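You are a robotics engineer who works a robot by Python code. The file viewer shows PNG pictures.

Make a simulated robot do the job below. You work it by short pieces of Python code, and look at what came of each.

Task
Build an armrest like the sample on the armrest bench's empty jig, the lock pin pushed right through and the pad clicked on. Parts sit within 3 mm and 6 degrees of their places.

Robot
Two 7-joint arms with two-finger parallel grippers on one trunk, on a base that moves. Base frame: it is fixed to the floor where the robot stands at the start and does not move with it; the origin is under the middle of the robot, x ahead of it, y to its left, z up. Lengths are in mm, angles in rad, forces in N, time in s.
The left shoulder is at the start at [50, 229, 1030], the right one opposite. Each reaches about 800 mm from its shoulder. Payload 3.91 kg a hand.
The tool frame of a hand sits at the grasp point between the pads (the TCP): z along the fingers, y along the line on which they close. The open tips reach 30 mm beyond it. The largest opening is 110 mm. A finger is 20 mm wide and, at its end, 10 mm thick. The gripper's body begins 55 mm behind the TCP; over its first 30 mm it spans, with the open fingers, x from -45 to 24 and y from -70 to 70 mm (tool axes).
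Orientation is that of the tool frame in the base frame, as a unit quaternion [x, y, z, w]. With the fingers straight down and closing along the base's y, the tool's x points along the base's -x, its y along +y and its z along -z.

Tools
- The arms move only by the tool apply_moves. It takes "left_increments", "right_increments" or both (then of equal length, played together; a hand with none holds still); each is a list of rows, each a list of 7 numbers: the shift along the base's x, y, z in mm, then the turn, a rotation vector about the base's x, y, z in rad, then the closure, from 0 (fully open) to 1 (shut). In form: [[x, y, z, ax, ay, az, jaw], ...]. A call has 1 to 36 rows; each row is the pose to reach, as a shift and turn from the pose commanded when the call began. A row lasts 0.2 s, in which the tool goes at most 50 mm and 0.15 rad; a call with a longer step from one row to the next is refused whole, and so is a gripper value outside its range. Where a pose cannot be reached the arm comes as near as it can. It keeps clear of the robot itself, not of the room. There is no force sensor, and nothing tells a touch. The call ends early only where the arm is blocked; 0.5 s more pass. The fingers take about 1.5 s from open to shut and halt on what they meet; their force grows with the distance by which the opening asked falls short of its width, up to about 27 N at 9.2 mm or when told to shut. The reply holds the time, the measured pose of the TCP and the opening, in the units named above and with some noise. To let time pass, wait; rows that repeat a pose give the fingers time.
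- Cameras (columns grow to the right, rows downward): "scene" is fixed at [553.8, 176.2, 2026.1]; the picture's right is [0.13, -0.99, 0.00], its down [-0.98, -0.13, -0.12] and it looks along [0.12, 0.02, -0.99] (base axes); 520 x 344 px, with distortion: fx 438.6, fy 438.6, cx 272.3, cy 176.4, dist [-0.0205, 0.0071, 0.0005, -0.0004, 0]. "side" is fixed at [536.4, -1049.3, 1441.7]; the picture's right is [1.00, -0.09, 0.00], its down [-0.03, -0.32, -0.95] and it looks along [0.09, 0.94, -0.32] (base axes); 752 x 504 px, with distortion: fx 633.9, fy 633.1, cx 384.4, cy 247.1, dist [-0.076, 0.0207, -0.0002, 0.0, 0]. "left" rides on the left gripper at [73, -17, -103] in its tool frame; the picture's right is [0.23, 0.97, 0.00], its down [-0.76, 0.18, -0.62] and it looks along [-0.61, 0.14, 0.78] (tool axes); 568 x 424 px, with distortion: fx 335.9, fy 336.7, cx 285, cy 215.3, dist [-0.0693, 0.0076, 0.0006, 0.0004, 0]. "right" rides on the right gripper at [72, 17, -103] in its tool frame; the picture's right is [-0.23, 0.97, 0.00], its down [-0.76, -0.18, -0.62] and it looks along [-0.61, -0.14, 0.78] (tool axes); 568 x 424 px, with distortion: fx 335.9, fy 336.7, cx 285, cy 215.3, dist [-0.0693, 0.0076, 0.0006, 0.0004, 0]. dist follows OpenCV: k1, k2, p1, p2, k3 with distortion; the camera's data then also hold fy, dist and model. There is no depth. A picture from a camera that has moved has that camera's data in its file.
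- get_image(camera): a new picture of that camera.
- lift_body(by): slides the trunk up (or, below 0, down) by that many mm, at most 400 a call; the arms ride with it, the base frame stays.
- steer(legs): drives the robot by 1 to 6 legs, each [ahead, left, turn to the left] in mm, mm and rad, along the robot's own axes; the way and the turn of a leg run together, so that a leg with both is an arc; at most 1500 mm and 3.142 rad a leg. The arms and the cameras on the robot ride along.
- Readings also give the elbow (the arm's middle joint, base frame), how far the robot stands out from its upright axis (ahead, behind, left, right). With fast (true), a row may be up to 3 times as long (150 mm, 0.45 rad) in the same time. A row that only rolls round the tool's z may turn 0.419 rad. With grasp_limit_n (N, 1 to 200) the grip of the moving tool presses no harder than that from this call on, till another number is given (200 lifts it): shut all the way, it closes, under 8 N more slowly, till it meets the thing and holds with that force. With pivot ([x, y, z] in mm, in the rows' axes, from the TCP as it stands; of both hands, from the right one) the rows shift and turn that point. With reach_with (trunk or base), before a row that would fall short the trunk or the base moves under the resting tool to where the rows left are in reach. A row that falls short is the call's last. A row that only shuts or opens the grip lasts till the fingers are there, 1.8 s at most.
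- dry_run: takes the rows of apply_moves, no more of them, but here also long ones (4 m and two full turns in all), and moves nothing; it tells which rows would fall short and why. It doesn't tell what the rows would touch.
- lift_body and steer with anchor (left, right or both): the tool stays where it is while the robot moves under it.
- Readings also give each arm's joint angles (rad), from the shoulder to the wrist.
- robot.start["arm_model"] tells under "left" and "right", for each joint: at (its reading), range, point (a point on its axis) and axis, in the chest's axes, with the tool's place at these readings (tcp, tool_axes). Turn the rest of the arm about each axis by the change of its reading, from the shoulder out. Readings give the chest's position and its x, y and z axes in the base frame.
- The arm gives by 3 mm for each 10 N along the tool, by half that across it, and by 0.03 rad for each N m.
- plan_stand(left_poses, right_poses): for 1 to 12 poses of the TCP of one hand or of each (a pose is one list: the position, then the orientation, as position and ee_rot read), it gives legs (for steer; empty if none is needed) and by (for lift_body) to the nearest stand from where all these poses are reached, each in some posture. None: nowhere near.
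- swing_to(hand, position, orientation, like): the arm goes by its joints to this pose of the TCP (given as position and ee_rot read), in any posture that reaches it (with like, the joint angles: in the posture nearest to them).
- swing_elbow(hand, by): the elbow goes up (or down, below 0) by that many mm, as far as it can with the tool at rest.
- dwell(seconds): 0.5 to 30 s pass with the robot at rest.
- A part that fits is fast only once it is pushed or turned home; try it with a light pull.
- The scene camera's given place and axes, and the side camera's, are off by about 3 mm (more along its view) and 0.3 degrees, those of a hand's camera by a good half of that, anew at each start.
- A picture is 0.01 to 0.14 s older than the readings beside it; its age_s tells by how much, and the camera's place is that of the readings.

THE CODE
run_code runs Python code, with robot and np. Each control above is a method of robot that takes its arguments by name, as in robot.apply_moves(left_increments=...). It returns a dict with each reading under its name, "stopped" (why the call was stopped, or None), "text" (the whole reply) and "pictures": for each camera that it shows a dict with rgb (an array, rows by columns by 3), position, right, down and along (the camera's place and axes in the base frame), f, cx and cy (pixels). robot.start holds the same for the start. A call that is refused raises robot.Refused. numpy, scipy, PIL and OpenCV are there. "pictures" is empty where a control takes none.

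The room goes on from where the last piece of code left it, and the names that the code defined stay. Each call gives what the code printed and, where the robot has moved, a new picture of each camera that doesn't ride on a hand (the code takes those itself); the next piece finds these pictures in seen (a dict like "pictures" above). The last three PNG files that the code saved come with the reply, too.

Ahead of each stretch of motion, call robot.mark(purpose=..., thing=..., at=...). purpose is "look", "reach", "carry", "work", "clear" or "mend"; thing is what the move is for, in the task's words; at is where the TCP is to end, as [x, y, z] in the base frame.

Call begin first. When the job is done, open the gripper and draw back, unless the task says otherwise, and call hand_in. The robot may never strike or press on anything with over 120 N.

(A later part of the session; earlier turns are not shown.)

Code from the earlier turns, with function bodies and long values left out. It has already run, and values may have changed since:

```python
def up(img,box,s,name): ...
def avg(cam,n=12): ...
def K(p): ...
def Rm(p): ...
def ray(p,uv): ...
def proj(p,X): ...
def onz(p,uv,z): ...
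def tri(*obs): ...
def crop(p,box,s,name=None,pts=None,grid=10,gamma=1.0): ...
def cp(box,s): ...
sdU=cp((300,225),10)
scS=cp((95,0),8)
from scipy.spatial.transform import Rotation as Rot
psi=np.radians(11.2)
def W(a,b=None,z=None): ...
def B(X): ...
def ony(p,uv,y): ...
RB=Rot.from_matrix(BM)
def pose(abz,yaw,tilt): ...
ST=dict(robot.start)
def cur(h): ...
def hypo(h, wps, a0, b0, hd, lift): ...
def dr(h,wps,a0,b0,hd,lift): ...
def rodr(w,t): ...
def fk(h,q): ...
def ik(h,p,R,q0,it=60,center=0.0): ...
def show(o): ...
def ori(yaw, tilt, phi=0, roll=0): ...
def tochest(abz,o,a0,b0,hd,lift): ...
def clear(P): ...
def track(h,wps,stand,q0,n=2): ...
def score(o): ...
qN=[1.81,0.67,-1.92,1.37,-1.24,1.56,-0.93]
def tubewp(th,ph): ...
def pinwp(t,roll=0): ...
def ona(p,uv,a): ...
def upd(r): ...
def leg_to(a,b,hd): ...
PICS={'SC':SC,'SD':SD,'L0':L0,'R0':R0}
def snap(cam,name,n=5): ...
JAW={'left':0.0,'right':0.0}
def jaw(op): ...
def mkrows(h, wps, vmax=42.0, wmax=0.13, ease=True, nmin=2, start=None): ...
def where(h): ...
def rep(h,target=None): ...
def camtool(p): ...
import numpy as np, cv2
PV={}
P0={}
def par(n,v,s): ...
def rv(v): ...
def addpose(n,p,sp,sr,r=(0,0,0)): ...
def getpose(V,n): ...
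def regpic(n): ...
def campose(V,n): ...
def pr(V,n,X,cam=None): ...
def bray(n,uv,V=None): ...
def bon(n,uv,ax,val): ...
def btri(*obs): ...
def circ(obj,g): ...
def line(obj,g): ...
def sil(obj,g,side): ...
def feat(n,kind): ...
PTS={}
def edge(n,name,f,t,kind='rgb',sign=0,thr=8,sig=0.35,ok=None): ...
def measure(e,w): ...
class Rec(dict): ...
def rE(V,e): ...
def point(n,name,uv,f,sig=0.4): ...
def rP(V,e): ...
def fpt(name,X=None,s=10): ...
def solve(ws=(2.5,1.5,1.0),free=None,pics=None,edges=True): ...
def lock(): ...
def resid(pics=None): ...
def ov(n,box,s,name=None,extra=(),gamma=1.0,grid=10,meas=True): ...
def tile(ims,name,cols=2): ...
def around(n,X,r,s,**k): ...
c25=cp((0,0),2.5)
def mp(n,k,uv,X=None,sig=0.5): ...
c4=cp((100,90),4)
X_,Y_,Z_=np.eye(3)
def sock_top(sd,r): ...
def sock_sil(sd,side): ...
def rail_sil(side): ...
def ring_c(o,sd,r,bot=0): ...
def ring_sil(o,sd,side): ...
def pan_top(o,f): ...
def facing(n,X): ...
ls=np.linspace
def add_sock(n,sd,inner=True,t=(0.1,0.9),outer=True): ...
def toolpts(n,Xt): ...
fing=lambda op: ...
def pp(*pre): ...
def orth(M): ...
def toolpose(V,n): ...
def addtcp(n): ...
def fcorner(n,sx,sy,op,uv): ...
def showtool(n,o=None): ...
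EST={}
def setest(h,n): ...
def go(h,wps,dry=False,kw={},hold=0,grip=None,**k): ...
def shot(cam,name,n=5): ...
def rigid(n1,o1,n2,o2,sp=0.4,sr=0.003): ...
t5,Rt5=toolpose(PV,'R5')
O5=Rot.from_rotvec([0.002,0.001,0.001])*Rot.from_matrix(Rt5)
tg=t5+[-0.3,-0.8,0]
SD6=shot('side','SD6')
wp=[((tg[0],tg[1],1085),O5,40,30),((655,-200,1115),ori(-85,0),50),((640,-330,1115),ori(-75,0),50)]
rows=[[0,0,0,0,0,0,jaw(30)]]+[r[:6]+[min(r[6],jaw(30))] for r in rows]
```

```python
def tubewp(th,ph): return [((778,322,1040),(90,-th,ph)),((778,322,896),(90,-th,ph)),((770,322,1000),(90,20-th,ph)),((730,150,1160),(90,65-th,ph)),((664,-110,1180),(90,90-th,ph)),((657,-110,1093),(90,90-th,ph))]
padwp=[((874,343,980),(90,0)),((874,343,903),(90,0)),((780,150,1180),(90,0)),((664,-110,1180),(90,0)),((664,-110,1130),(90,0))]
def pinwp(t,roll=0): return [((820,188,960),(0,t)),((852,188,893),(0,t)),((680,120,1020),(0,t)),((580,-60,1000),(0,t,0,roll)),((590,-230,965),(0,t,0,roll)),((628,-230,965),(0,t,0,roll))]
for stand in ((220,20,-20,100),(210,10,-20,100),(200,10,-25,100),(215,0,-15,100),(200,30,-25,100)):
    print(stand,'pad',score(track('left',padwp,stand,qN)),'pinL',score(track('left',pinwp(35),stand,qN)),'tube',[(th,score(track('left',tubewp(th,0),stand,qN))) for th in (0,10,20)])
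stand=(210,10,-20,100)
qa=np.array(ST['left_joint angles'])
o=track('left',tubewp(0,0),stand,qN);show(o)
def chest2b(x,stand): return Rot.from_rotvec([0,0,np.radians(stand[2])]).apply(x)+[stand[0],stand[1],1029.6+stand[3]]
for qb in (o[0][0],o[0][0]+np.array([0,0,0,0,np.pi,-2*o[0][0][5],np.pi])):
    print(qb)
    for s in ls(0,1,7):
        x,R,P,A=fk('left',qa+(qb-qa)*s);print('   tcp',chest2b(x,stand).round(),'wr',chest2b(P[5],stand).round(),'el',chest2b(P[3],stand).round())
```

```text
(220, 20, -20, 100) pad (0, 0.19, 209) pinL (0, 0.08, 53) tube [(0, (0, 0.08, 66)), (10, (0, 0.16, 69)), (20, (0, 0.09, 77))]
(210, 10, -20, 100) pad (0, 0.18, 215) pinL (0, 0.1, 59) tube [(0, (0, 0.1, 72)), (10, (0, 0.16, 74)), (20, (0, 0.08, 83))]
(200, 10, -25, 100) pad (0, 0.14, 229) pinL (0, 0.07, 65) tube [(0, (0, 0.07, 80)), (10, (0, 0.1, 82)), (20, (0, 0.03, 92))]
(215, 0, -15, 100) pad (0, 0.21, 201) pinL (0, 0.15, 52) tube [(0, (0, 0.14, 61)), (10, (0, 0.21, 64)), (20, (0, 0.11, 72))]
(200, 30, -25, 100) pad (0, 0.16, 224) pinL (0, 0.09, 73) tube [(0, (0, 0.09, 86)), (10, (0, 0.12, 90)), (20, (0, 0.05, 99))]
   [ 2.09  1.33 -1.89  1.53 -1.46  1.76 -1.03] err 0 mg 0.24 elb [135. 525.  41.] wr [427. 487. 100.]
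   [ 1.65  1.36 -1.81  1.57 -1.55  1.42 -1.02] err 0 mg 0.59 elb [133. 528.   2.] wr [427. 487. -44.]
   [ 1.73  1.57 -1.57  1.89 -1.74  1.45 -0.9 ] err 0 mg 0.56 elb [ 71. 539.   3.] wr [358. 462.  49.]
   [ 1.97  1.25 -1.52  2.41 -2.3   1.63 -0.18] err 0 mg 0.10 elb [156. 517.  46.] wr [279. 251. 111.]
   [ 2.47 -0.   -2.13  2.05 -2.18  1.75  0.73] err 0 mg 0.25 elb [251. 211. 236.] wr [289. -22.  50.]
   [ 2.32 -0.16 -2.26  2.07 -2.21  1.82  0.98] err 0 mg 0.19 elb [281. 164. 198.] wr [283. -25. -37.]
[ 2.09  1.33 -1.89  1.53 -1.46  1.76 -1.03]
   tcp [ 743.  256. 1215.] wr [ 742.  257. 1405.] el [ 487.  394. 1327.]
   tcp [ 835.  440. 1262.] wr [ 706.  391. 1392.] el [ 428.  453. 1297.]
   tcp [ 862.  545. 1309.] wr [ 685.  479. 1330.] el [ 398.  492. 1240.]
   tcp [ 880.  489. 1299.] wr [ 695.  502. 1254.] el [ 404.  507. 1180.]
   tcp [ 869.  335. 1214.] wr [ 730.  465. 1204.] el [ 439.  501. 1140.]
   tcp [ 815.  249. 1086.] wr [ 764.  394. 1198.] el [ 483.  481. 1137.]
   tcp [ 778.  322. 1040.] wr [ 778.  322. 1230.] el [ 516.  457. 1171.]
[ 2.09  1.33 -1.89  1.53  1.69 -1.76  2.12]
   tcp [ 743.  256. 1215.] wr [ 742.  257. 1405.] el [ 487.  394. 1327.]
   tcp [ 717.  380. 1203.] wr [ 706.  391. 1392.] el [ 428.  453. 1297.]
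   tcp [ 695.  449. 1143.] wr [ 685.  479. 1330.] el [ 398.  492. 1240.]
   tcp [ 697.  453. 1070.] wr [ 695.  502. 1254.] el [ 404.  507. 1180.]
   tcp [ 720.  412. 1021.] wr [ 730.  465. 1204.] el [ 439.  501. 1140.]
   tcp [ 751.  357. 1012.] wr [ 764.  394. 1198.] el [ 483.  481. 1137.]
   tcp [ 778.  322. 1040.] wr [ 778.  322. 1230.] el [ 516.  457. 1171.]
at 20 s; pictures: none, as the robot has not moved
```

```python
def tubewp(th,y=-90): return [((778,322,1040),(y,-th)),((778,322,896),(y,-th)),((770,322,1000),(y,20-th)),((750,150,1150),(y,55-th)),((690,-50,1190),(y,85-th)),((657,-110,1165),(y,90-th)),((657,-110,1093),(y,90-th))]
padwp=[((874,343,980),(-90,0)),((874,343,903),(-90,0)),((780,150,1180),(-90,0)),((664,-110,1180),(-90,0)),((664,-110,1130),(-90,0))]
def pinwp(t,roll=0): return [((820,188,960),(0,t)),((852,188,893),(0,t)),((720,130,1020),(0,t)),((600,40,1020),(0,t)),((590,-100,1000),(0,t,0,roll)),((590,-230,965),(0,t,0,roll)),((628,-230,965),(0,t,0,roll))]
qM=[2.09,1.33,-1.89,1.53,1.69,-1.76,-1.03]
for stand in ((210,10,-20,100),(200,20,-20,100),(200,10,-20,60),(210,0,-15,100)):
    print(stand,'pad',score(track('left',padwp,stand,qM)),'pinL',score(track('left',pinwp(35),stand,[2,1.2,-1.9,1.5,1.7,-1.7,0.5])),'tube',[(th,score(track('left',tubewp(th),stand,qM))) for th in (0,10,20)])
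stand=(205,15,-20,100)
o=track('left',tubewp(10),stand,qM);show(o);show(track('left',pinwp(35),stand,[2,1.2,-1.9,1.5,1.7,-1.7,0.5]))
qb=o[0][0]
for s in ls(0,1,7):
    x,R,P,A=fk('left',qa+(qb-qa)*s);print('   tcp',chest2b(x,stand).round(),'wr',chest2b(P[5],stand).round(),'el',chest2b(P[3],stand).round())
```

```text
(210, 10, -20, 100) pad (0, 0.18, 214) pinL (0, 0.02, 44) tube [(0, (0, 0.17, 72)), (10, (0, 0.16, 75)), (20, (0, 0.08, 83))]
(200, 20, -20, 100) pad (0, 0.18, 211) pinL (0, 0.07, 56) tube [(0, (0, 0.17, 84)), (10, (0, 0.18, 87)), (20, (0, 0.09, 96))]
(200, 10, -20, 60) pad (0, 0.12, 209) pinL (0, 0.09, 70) tube [(0, (0, 0.18, 78)), (10, (0, 0.11, 84)), (20, (0, 0.02, 96))]
(210, 0, -15, 100) pad (0, 0.2, 203) pinL (0, 0.07, 51) tube [(0, (0, 0.17, 66)), (10, (0, 0.2, 69)), (20, (0, 0.1, 77))]
   [ 2.11  1.19 -2.01  1.34  1.82 -1.84 -1.09] err 0 mg 0.17 elb [167. 511.  60.] wr [465. 496.  98.]
   [ 1.68  1.24 -1.87  1.39  1.72 -1.54 -1.1 ] err 0 mg 0.47 elb [169. 516.   7.] wr [465. 496. -46.]
   [ 1.82  1.45 -1.67  1.74  1.52 -1.58 -0.94] err 0 mg 0.43 elb [105. 535.  12.] wr [395. 470.  58.]
   [ 2.1   1.15 -1.61  2.13  1.23 -1.61 -0.32] err 0 mg 0.38 elb [175. 504.  72.] wr [340. 267. 155.]
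   [ 2.39  0.36 -1.97  2.11  1.   -1.68  0.44] err 0 mg 0.32 elb [258. 321. 212.] wr [306.  42. 110.]
   [ 2.42  0.05 -2.04  2.02  1.06 -1.7   0.65] err 0 mg 0.30 elb [262. 227. 227.] wr [292. -27.  68.]
   [ 2.29 -0.04 -2.15  2.05  0.98 -1.74  0.83] err 0 mg 0.26 elb [291. 199. 194.] wr [292. -27.  -4.]
   [ 1.72  1.22 -1.79  1.92  1.03 -1.2   1.18] err 0 mg 0.59 elb [175. 513.  14.] wr [416. 336. -14.]
   [ 1.47  1.14 -1.7   1.75  0.91 -1.07  1.18] err 0 mg 0.76 elb [197. 502. -17.] wr [446. 347. -81.]
   [ 1.77  1.16 -1.62  2.26  1.11 -1.55  1.44] err 0 mg 0.25 elb [189. 505.  28.] wr [342. 247.  46.]
   [ 2.11  0.69 -1.88  2.46  1.33 -1.58  2.09] err 0 mg 0.05 elb [269. 412. 123.] wr [260. 121.  46.]
   [ 2.06  0.17 -1.9   2.06  1.4  -1.5   2.21] err 0 mg 0.45 elb [325. 263. 140.] wr [299. -14.  26.]
   [ 1.83 -0.18 -1.84  1.53  1.3  -1.55  2.07] err 0 mg 0.22 elb [342. 153.  73.] wr [ 343. -136.   -9.]
   [ 1.79 -0.14 -1.83  1.46  1.25 -1.54  1.97] err 0 mg 0.27 elb [348. 168.  61.] wr [ 379. -123.   -9.]
   tcp [ 738.  261. 1215.] wr [ 737.  262. 1405.] el [ 482.  399. 1327.]
   tcp [ 712.  393. 1197.] wr [ 705.  411. 1386.] el [ 424.  461. 1291.]
   tcp [ 690.  459. 1127.] wr [ 689.  506. 1311.] el [ 400.  500. 1228.]
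   tcp [ 695.  453. 1048.] wr [ 709.  522. 1224.] el [ 415.  510. 1166.]
   tcp [ 721.  402. 1001.] wr [ 755.  473. 1174.] el [ 458.  496. 1132.]
   tcp [752. 346. 999.] wr [ 796.  393. 1178.] el [ 507.  468. 1140.]
   tcp [ 778.  322. 1040.] wr [ 811.  322. 1227.] el [ 536.  438. 1190.]
at 20 s; pictures: none, as the robot has not moved
```

```python
robot.mark(purpose='reach',thing='armrest tube',at=[float(x) for x in W(781,322,1040)])
lg=leg_to(203,15,-20);print(lg)
r=upd(robot.steer(legs=[lg]));EST['left']=None;EST['right']=None
rep('left');rep('right');print(np.degrees(ST['robot x, y, heading'][2]-psi))
L8=shot('left','L8')
crop(L8,(0,0,568,300),2.5,'a.png',grid=50)
```

```text
[-81.21230854317817, -57.520746347372835, -0.395588974175501]
left abz [ 734.75  256.17 1218.8 ] open 110.0 q [-0.3   2.29  0.53  1.39  2.23 -1.79  0.2 ] chest [ 200.21   15.41 1133.1 ]
right abz [ 364.62 -481.49 1117.5 ] open 50.4 q [ 2.48  1.45 -1.95  1.96 -1.25  2.02 -1.23] chest [ 200.21   15.41 1133.1 ]
-20.5965078401455
at 21 s; pictures: scene, side, a.png
```

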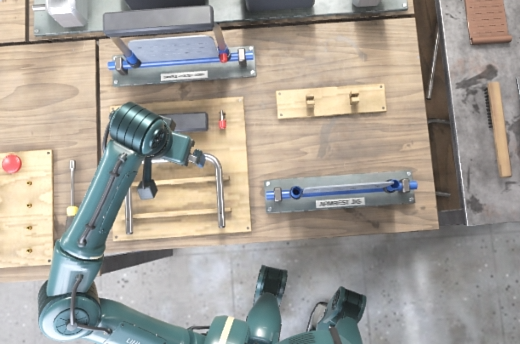

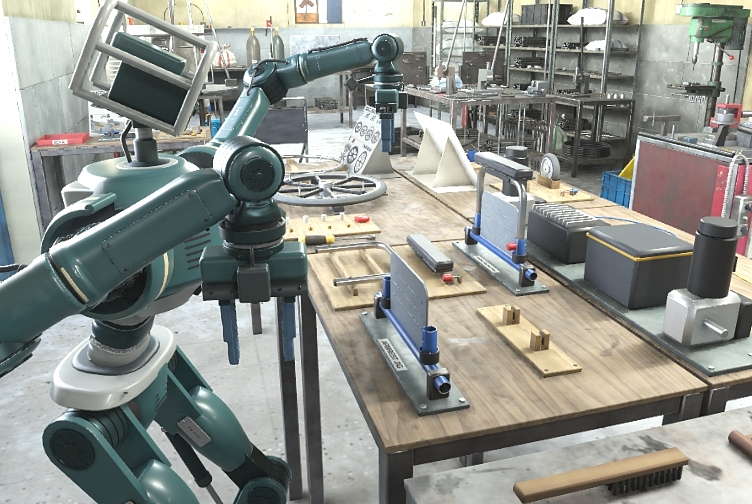

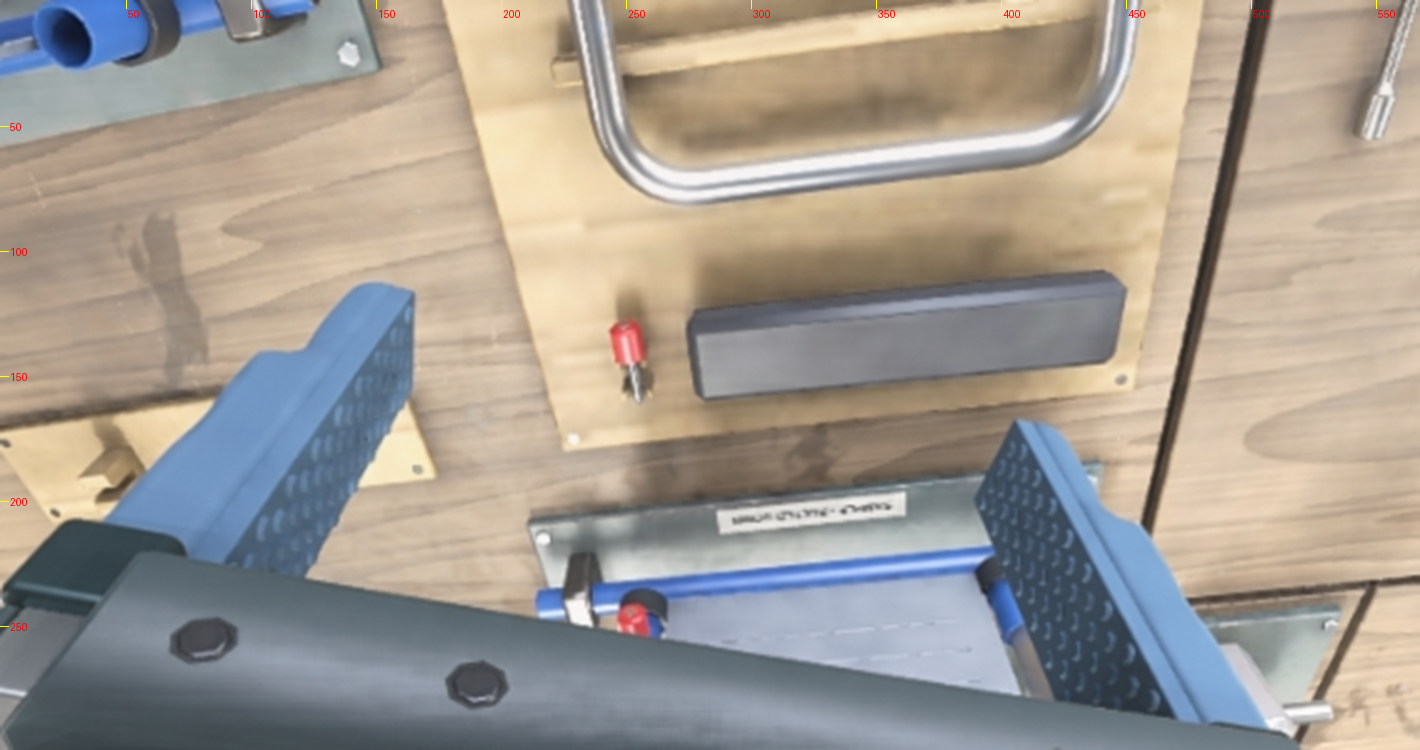

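```python
def standnow():
    c=B(ST['chest position']);return (c[0],c[1],np.degrees(ST['robot x, y, heading'][2]-psi),c[2]-1029.6)
O=ori(-90,0)
o=track('left',[((778,322,1035),(-90,0))],standnow(),qM);show(o)
robot.mark(purpose='reach',thing='armrest tube',at=[float(x) for x in W(778,322,1035)])
try:
    r=upd(robot.swing_to(hand='left',position=[float(x) for x in W(778,322,1035)],orientation=[float(x) for x in (RB*O).as_quat()],like=[float(x) for x in o[0][0]]))
    rep('left',((778,322,1035),O))
    L9=shot('left','L9');crop(L9,(0,0,568,300),2.5,'a.png',grid=50)
except robot.Refused as e: print(e)
```

```text
[ 2.04  1.32 -1.86  1.51  1.68 -1.74 -1.03] err 0 mg 0.26 elb [139. 524.  39.] wr [433. 490.  92.]
left abz [ 777.73  322.38 1035.9 ] open 110.0 q [ 1.25  1.27 -0.87  1.51  1.45 -1.96 -1.04] | dp [-0.27  0.38  0.9 ] drot(deg) [-0.16  0.02 -0.17] chest [ 200.34   14.56 1135.2 ]
at 26 s; pictures: scene, side, a.png
```

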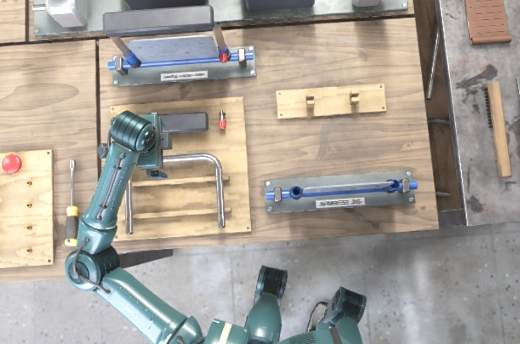

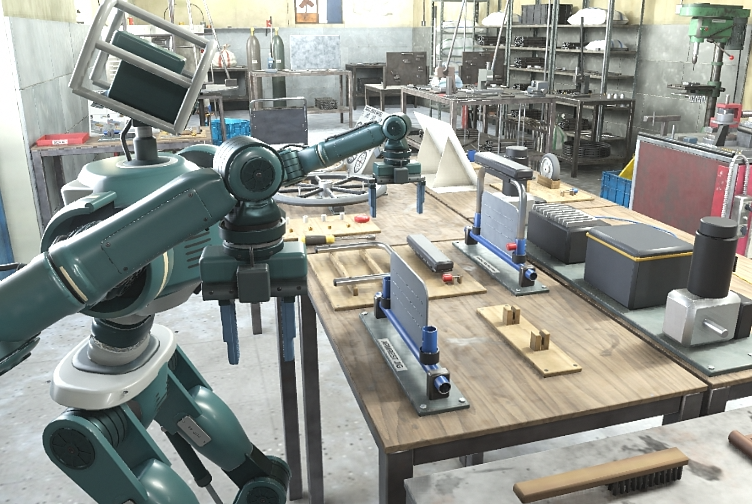

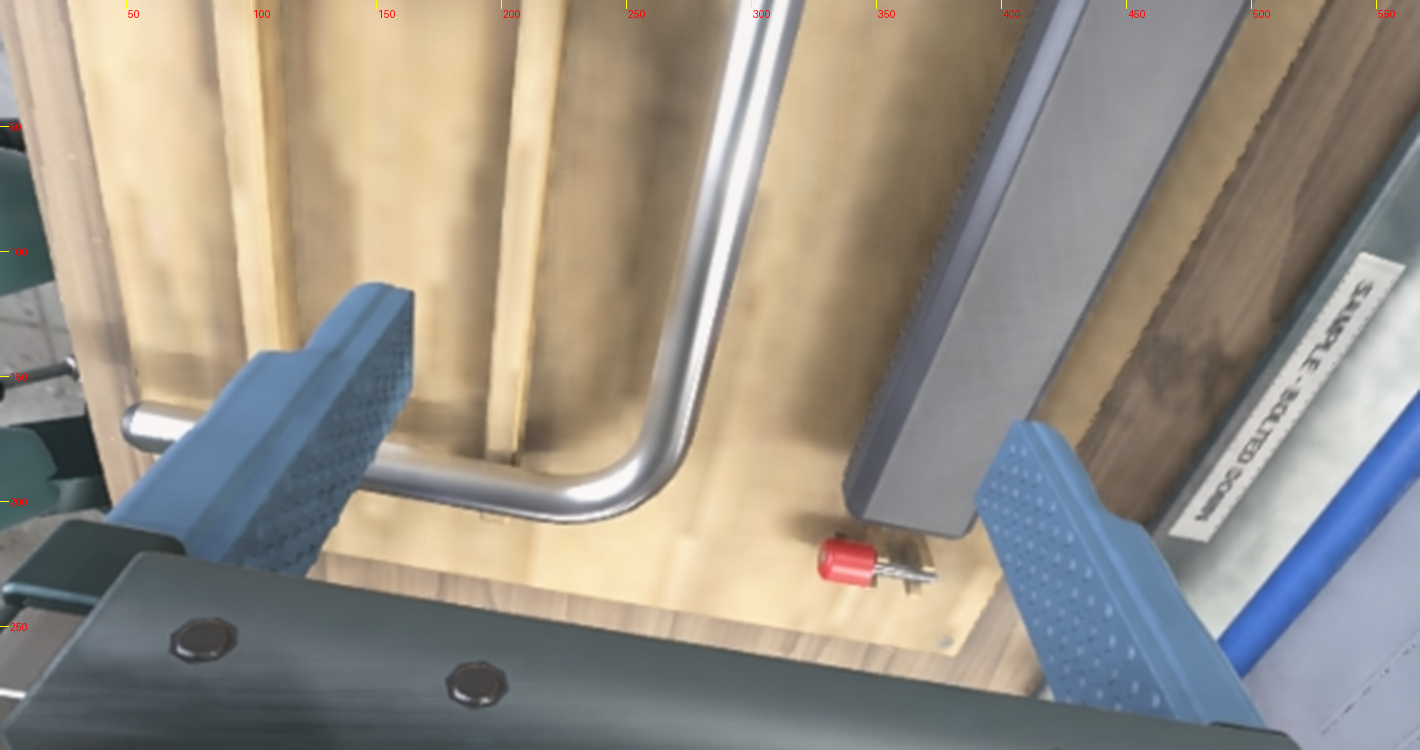

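```python
lock()
for k,v,s in (('tr',9.4,0.7),('tl',186,3),('th',149.5,3),('tsp',239.6,1.0),('tcap',4,1.5)): par('g.'+k,v,s)
addpose('tub0',(778,323.5,888),4,(0.01,0.003,0.01),r=(0,np.pi/2,0))
def bar_sil(o,side): return sil(o,lambda V:((0,-75,0),(0,75,0),V['g.tr']),side)
def leg_sil(o,sd,side): return sil(o,lambda V:((0,sd*V['g.tsp']/2,-48),(0,sd*V['g.tsp']/2,-178),V['g.tr']),side)
def opt(o,g):
    def f(V):
        p,R=getpose(V,o);return p+R@np.array(g(V),float)
    return f
mp('L8','boltFL',c25(348,54));mp('L8','boardFR',c25(573,439));mp('L8','boardFL',c25(1121,379));mp('L8','sockL',c25(66,37));mp('L8','standFR',c25(55,513));mp('L8','standNR',c25(4,443));mp('L8','pinhead',c25(627,343),sig=1)
mp('L9','boardFR',c25(945,642));mp('L9','pinhead',c25(847,561),sig=1)
mp('L8','SboltNR',c25(543,539),(1009,99,863));mp('R2','SboltNR',c25(896,579));mp('SC','SboltNR',scS(1260,577));mp('SD7','SboltNR',(495+186/8-.5,225+521/8-.5))
for n,k,uv in (('L0',-1,c4(315,369)),('L0',1,c4(1132,392)),('R1',-1,c25(1191,5)),('SD',-1,sdU(503,524)),('SD',1,sdU(294,208))):
    point(n,'hole'+('R' if k<0 else 'L'),uv,opt('tub0',lambda V,k=k:(-V['g.tr']+0.3,k*V['g.tsp']/2,-V['g.th'])),0.5)
for k in (('SC','holeR'),('SC','holeL')): PTS.pop(k,None)
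solve(ws=(1,),edges=False,free=['L8','L9','tub0','p_SboltNR'])
def fingermask(n):
    I=PICS[n]['f32'];m=((I[...,2]-I[...,0])>28)
    m=cv2.morphologyEx(m.astype(np.uint8),cv2.MORPH_OPEN,np.ones((7,7)))
    H,Wd=m.shape;vv,uu=np.mgrid[:H,:Wd]
    m|=(vv>(212+uu*0.145 if PICS[n]['cam']=='left' else 294-uu*0.145)-3).astype(np.uint8)
    m=cv2.dilate(m,np.ones((9,9)))
    return lambda u,v:m[np.clip(v.astype(int),0,H-1),np.clip(u.astype(int),0,Wd-1)]==0
for n,parts in (('L0',(1,-1)),('L1',(0,1)),('L8',(0,1,-1)),('L9',(0,-1)),('R1',(-1,)),('R2',(0,-1)),('SC',(0,1,-1))):
    ok=fingermask(n) if n[0] in 'LR' else None
    for pt in parts:
        for side in(-1,1): edge(n,'tub%d%d'%(pt,side),bar_sil('tub0',side) if pt==0 else leg_sil('tub0',pt,side),ls(0,1,24),'rgb',thr=5,ok=ok,sig=0.45)
solve(ws=(2,1.2,0.9));pp('left','Mleft','right','jig','tub0','g.t');resid(['L0','L1','L8','L9']);showtool('L9',O)
tips=[np.array([opt('tub0',lambda V:(PV['g.tr']*np.cos(a)*s,k*PV['g.tsp']/2+PV['g.tr']*np.sin(a)*s,-PV['g.tl']+dz))(PV) for a in ls(0,6.28,16)]) for k in(-1,1) for s,dz in((1,4),(.7,0))]
ov('L9',(30,0,400,250),3.8,'a.png',extra=tips,grid=50)
tile([ov('L0',(155,135,205,195),10,extra=tips),ov('L0',(360,140,410,200),10,extra=tips),ov('L9',(35,145,85,205),10,extra=tips)],'b.png',3)
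ov('L8',(210,0,480,100),5,'c.png')
```

```text
left.x=-1.57(0.38) left.rx=-0.07(0.09) left.y=0.58(0.47) left.ry=0.12(0.07) left.z=-4.75(0.57) left.rz=0.06(0.06)
Mleft.x=72.98(0.24) Mleft.rx=-0.07(0.04) Mleft.y=-16.80(0.24) Mleft.ry=-0.03(0.04) Mleft.z=-103.18(0.24) Mleft.rz=-0.05(0.04)
right.x=-1.50(0.32) right.rx=-0.07(0.06) right.y=0.57(0.41) right.ry=-0.15(0.06) right.z=-1.47(0.56) right.rz=-0.28(0.05)
jig.x=663.94(0.31) jig.rx=0.01(0.03) jig.y=-110.30(0.32) jig.ry=0.00(0.03) jig.z=965.99(0.61) jig.rz=0.01(0.06)
tub0.x=779.09(0.38) tub0.rx=0.12(0.14) tub0.y=323.86(0.35) tub0.ry=90.00(0.14) tub0.z=888.10(0.77) tub0.rz=-0.11(0.18)
g.tr=9.16(0.05) g.tl=186.00(0.00) g.th=150.77(0.45) g.tsp=239.82(0.37) g.tcap=4.00(0.00)
L0/tub1-1 n22/24 m0.27 s0.30; L0/tub11 n16/24 m-0.26 s0.08; L0/tub-1-1 n17/24 m0.09 s0.16; L0/tub-11 n19/24 m-0.31 s0.27; L1/tub0-1 n18/24 m-0.62 s0.13; L1/tub01 n10/24 m0.83 s0.10; L1/tub1-1 n14/24 m0.10 s0.28; L1/tub11 n11/24 m-0.16 s0.16; L8/tub0-1 n1/24 m0.11 s0.00; L8/tub01 n24/24 m0.06 s0.15; L8/tub1-1 n1/24 m-0.57 s0.00; L8/tub11 n2/24 m0.61 s0.03; L8/tub-1-1 n3/24 m0.12 s0.01; L8/tub-11 n4/24 m-0.22 s0.15; L9/tub0-1 n17/24 m0.40 s0.21; L9/tub01 n20/24 m-0.28 s0.13; L9/tub-1-1 n10/24 m0.28 s0.08; L9/tub-11 n8/24 m-0.17 s0.16; L0/holeR [-0.06 -0.18]; L0/holeL [0.06 0.28]; L0/boardNL [0.09 0.02]; L1/boardFL [ 0.07 -0.12]; L1/f1-1 [ 0.08 -0.32]; L1/f-1-1 [-0.38  0.58]; L1/f11 [ 0.48 -0.16]; L1/f-11 [-0.19 -0.07]; L8/boltFL [ 0.01 -0.09]; L8/boardFR [ 0.52 -0.1 ]; L8/boardFL [0.08 0.34]; L8/sockL [-0.14 -0.08]; L8/standFR [-0.01  0.09]; L8/standNR [0.26 0.06]; L8/pinhead [ 0.43 -0.02]; L9/boardFR [0.01 0.21]; L9/pinhead [-0.18  0.43]; L8/SboltNR [ 0.04 -0.38]; 

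tool L9 [ 777.76  321.84 1034.9 ] [-0.07  0.03 -0.22]
at 26 s; pictures: a.png, b.png, c.png
```

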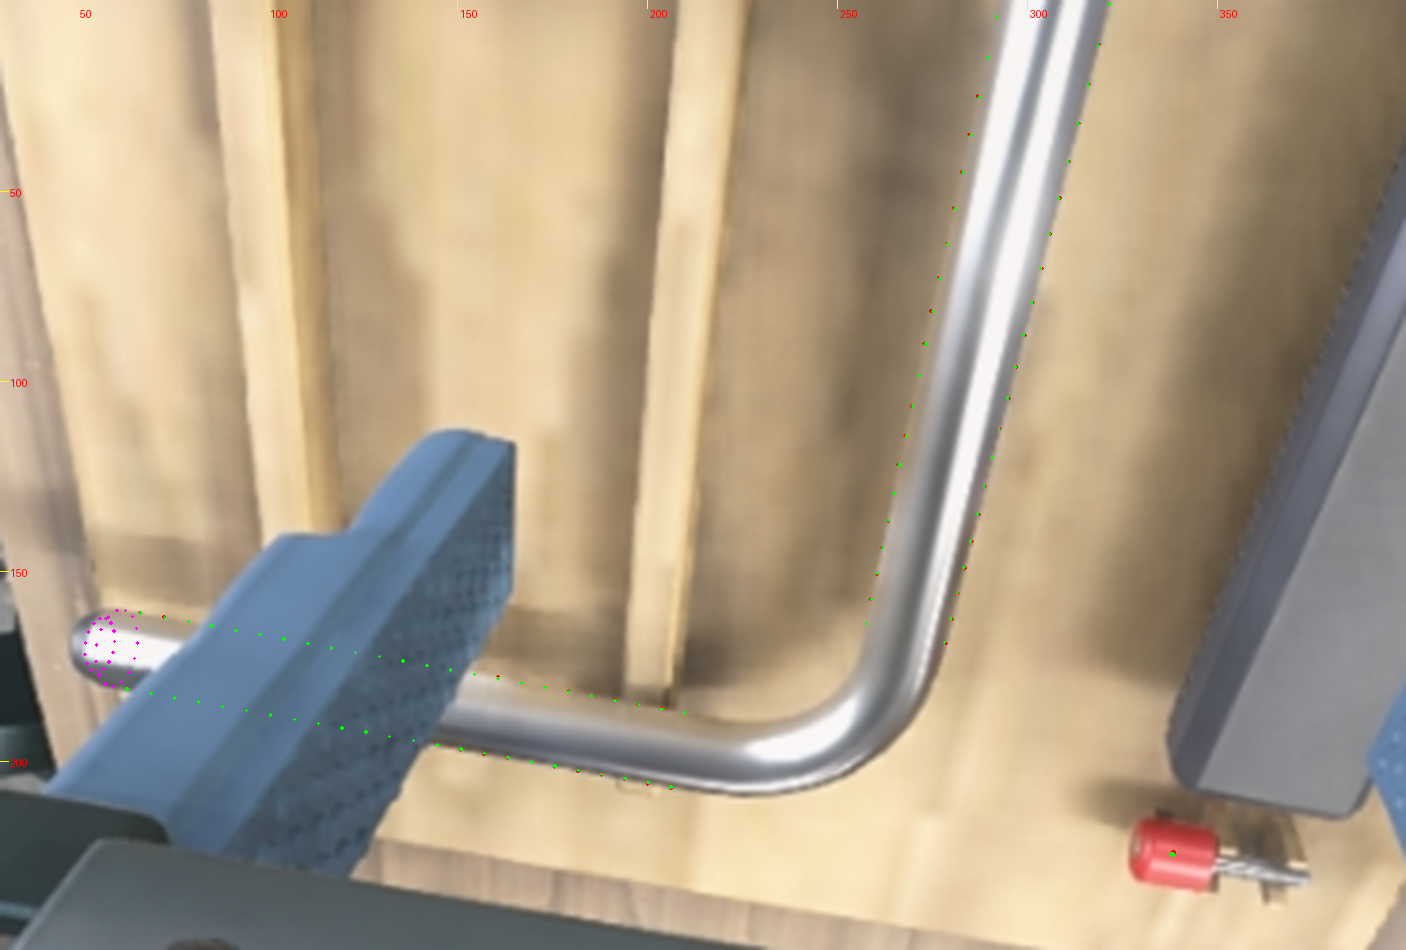

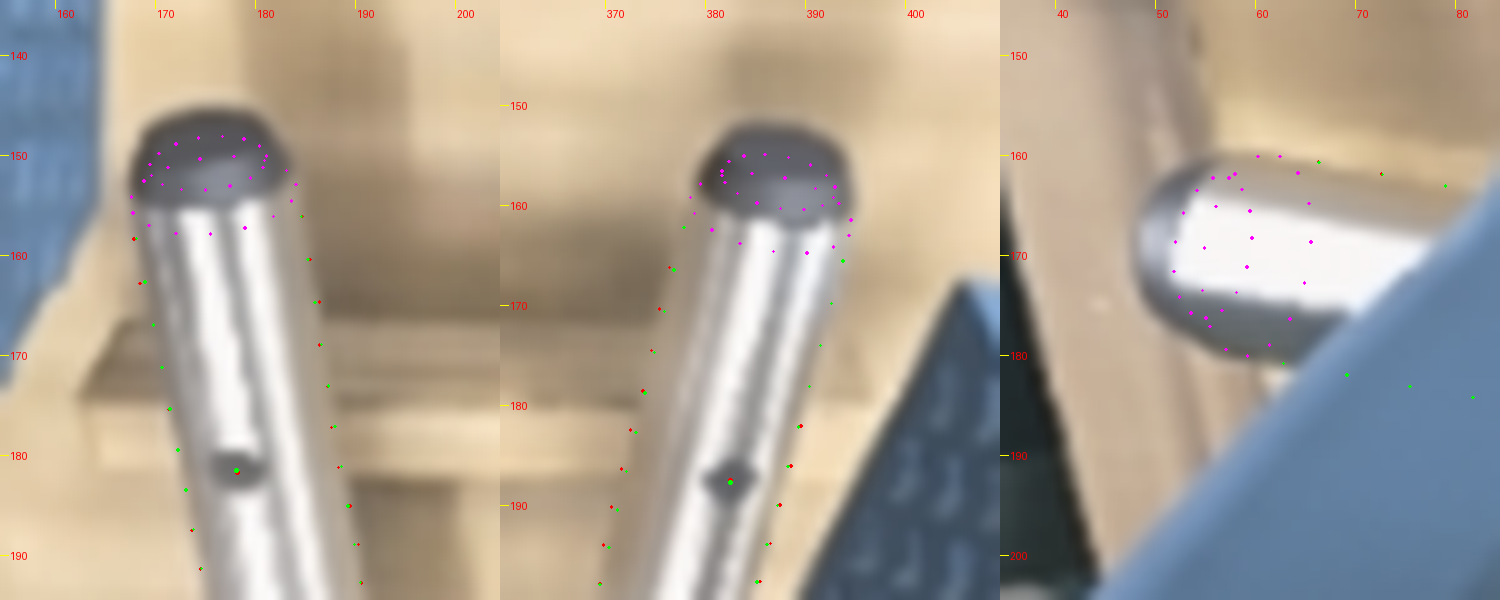

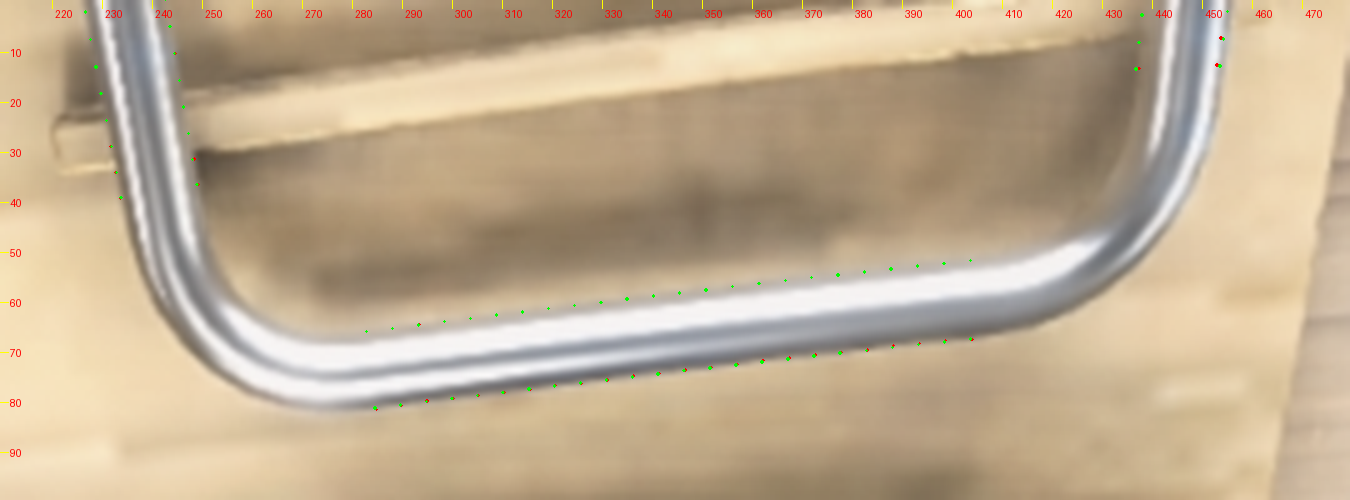

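```python
P0['g.tl']=PV['g.tl']=190
setest('left','L9')
p,R=getpose(PV,'tub0');print(R@Y_,R@Z_)
OG=Rot.from_rotvec([0,0,np.radians(-0.15)])*ori(-90,0)
G=np.array([779.1,323.9,896.])
carry=[((777,322,990),ori(-90,12)),((765,230,1110),ori(-90,45)),((740,60,1200),ori(-90,78)),((715,-90,1225),ori(-90,90)),((672,-110.3,1205),ori(-90,90)),((656,-110.3,1164),ori(-90,90),None,25)]
go('left',[(G,OG),(G+[0,0,30],OG)]+carry+[((656,-110.3,1095),ori(-90,90))],dry=True)
```

```text
[0. 1. 0.] [ 1. -0.  0.]
Traceback (most recent call last):
  File "code31", line 8, in <module>
    go('left',[(G,OG),(G+[0,0,30],OG)]+carry+[((656,-110.3,1095),ori(-90,90))],dry=True)
    ~~^^^^^^^^^^^^^^^^^^^^^^^^^^^^^^^^^^^^^^^^^^^^^^^^^^^^^^^^^^^^^^^^^^^^^^^^^^^^^^^^^^
  File "code20", line 9, in go
    if dry: print(len(rows),robot.dry_run(**{h+'_increments':rows})['text']); return
                            ~~~~~~~~~~~~~^^^^^^^^^^^^^^^^^^^^^^^^^^
Refused: the rows must be a list of 1 to 36 entries
at 26 s; pictures: none, as the robot has not moved
```

```python
def drywp(h,wps):
    p0,r0=EST.get(h) or cur(h)
    rows=[[float(x) for x in np.r_[W(w[0])-p0,((RB*w[1])*r0.inv()).as_rotvec(),JAW[h]]] for w in wps]
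    print(robot.dry_run(**{h+'_increments':rows})['text'])
drywp('left',[(G,OG),(G+[0,0,30],OG)]+carry+[((656,-110.3,1095),ori(-90,90)),((656,-110.3,1100),ori(-90,60)),((610,-80,1150),ori(-80,45))])
```

```text
every row is in reach
at 26 s; pictures: scene, side
```

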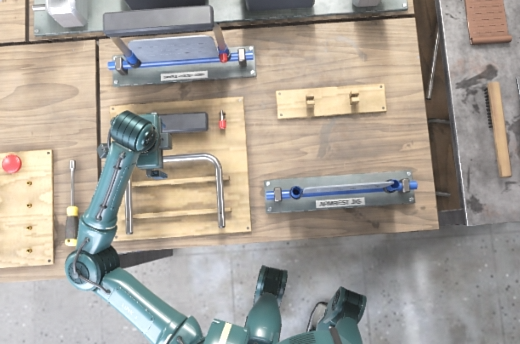

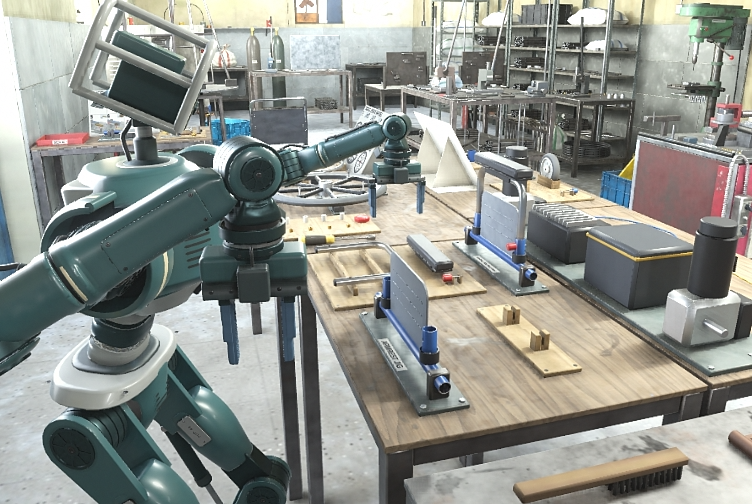

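```python
robot.mark(purpose='reach',thing='armrest tube',at=[float(x) for x in W(G)])
JAW['left']=jaw(42)
go('left',[(G+[0,0,50],OG,42,16),(G,OG,42,18)],grip=1.0)
L10=shot('left','L10');SD10=shot('side','SD10')
crop(L10,(0,0,568,300),2.5,'a.png',grid=50);crop(SD10,(300,200,440,320),8,'b.png')
```

```text
left abz [779.12 322.71 895.8 ] open 17.6 q [ 0.95  1.31 -0.96  1.53  1.42 -1.58 -1.04] | dp [ 0.02 -1.19 -0.2 ] drot(deg) [0.   0.   0.31] chest [ 200.42   14.45 1135.2 ]
at 30 s; pictures: scene, side, a.png, b.png
```

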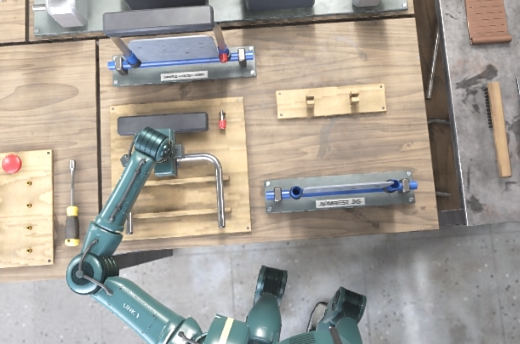

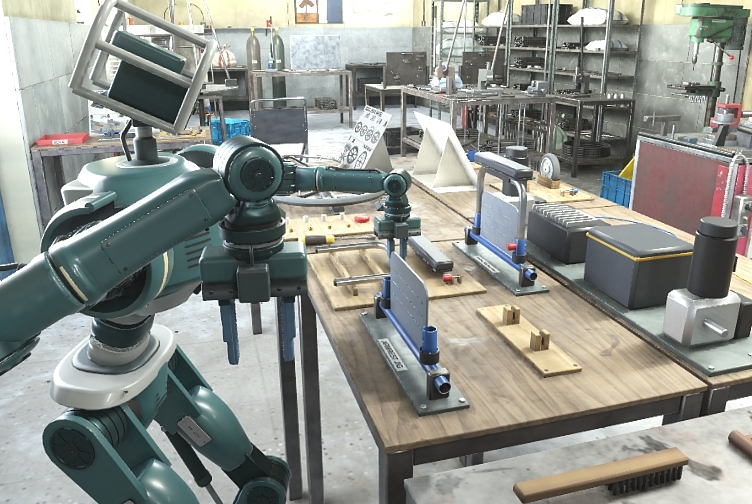

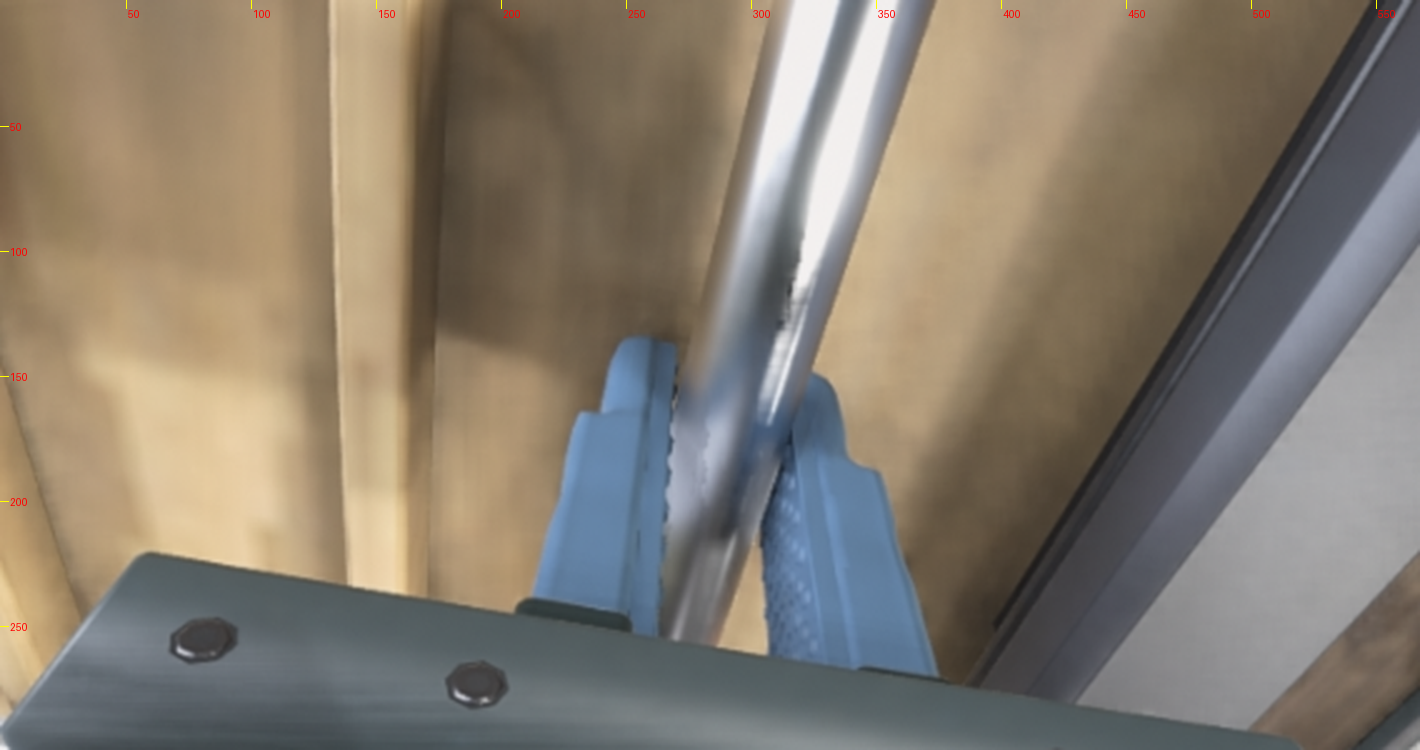

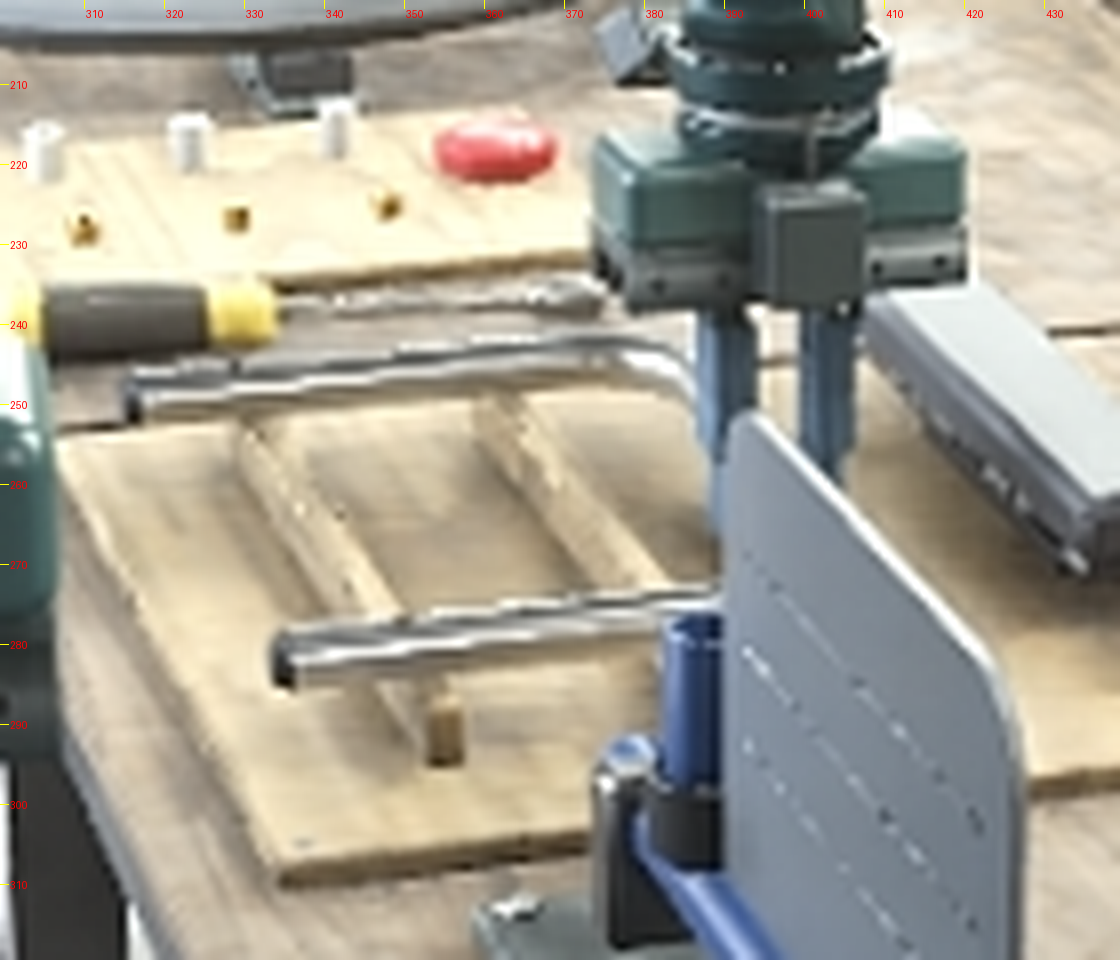

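```python
robot.mark(purpose='carry',thing='armrest tube',at=[float(x) for x in W(656,-110.3,1164)])
go('left',[(G+[0,0,25],ori(-90,2),None,15),((777,322,990),ori(-90,14),None,30)])
L11=shot('left','L11');SD11=shot('side','SD11')
def heldpose(n,obj0,n0):
    t0,R0_=toolpose(PV,n0);p,R=getpose(PV,obj0);t,Rt=toolpose(PV,n)
    return t+Rt@R0_.T@(p-t0),Rt@R0_.T@R
def tubeline(p,R):
    return [p+np.array([[0,sd*120,z] for z in ls(-45,-190,12)])@R.T for sd in(1,-1)]+[p+np.array([[0,y,0] for y in ls(-75,75,10)])@R.T]
solve(ws=(1,),free=['L10','L11'],pics=['L10'])
ov('SD11',(300,150,440,300),7,'a.png',extra=tubeline(*heldpose('L11','tub0','L10')))
tile([crop(L10,(200,0,400,260),3),crop(L11,(200,0,400,260),3)],'b.png')
```

```text
left abz [778.32 321.75 989.9 ] open 17.7 q [ 1.02  1.45 -0.85  1.76  1.4  -1.56 -0.95] | dp [ 1.32 -0.25 -0.1 ] drot(deg) [-0.14  0.06 -0.02] chest [ 200.76   14.58 1135.2 ]
at 31 s; pictures: scene, side, a.png, b.png
```

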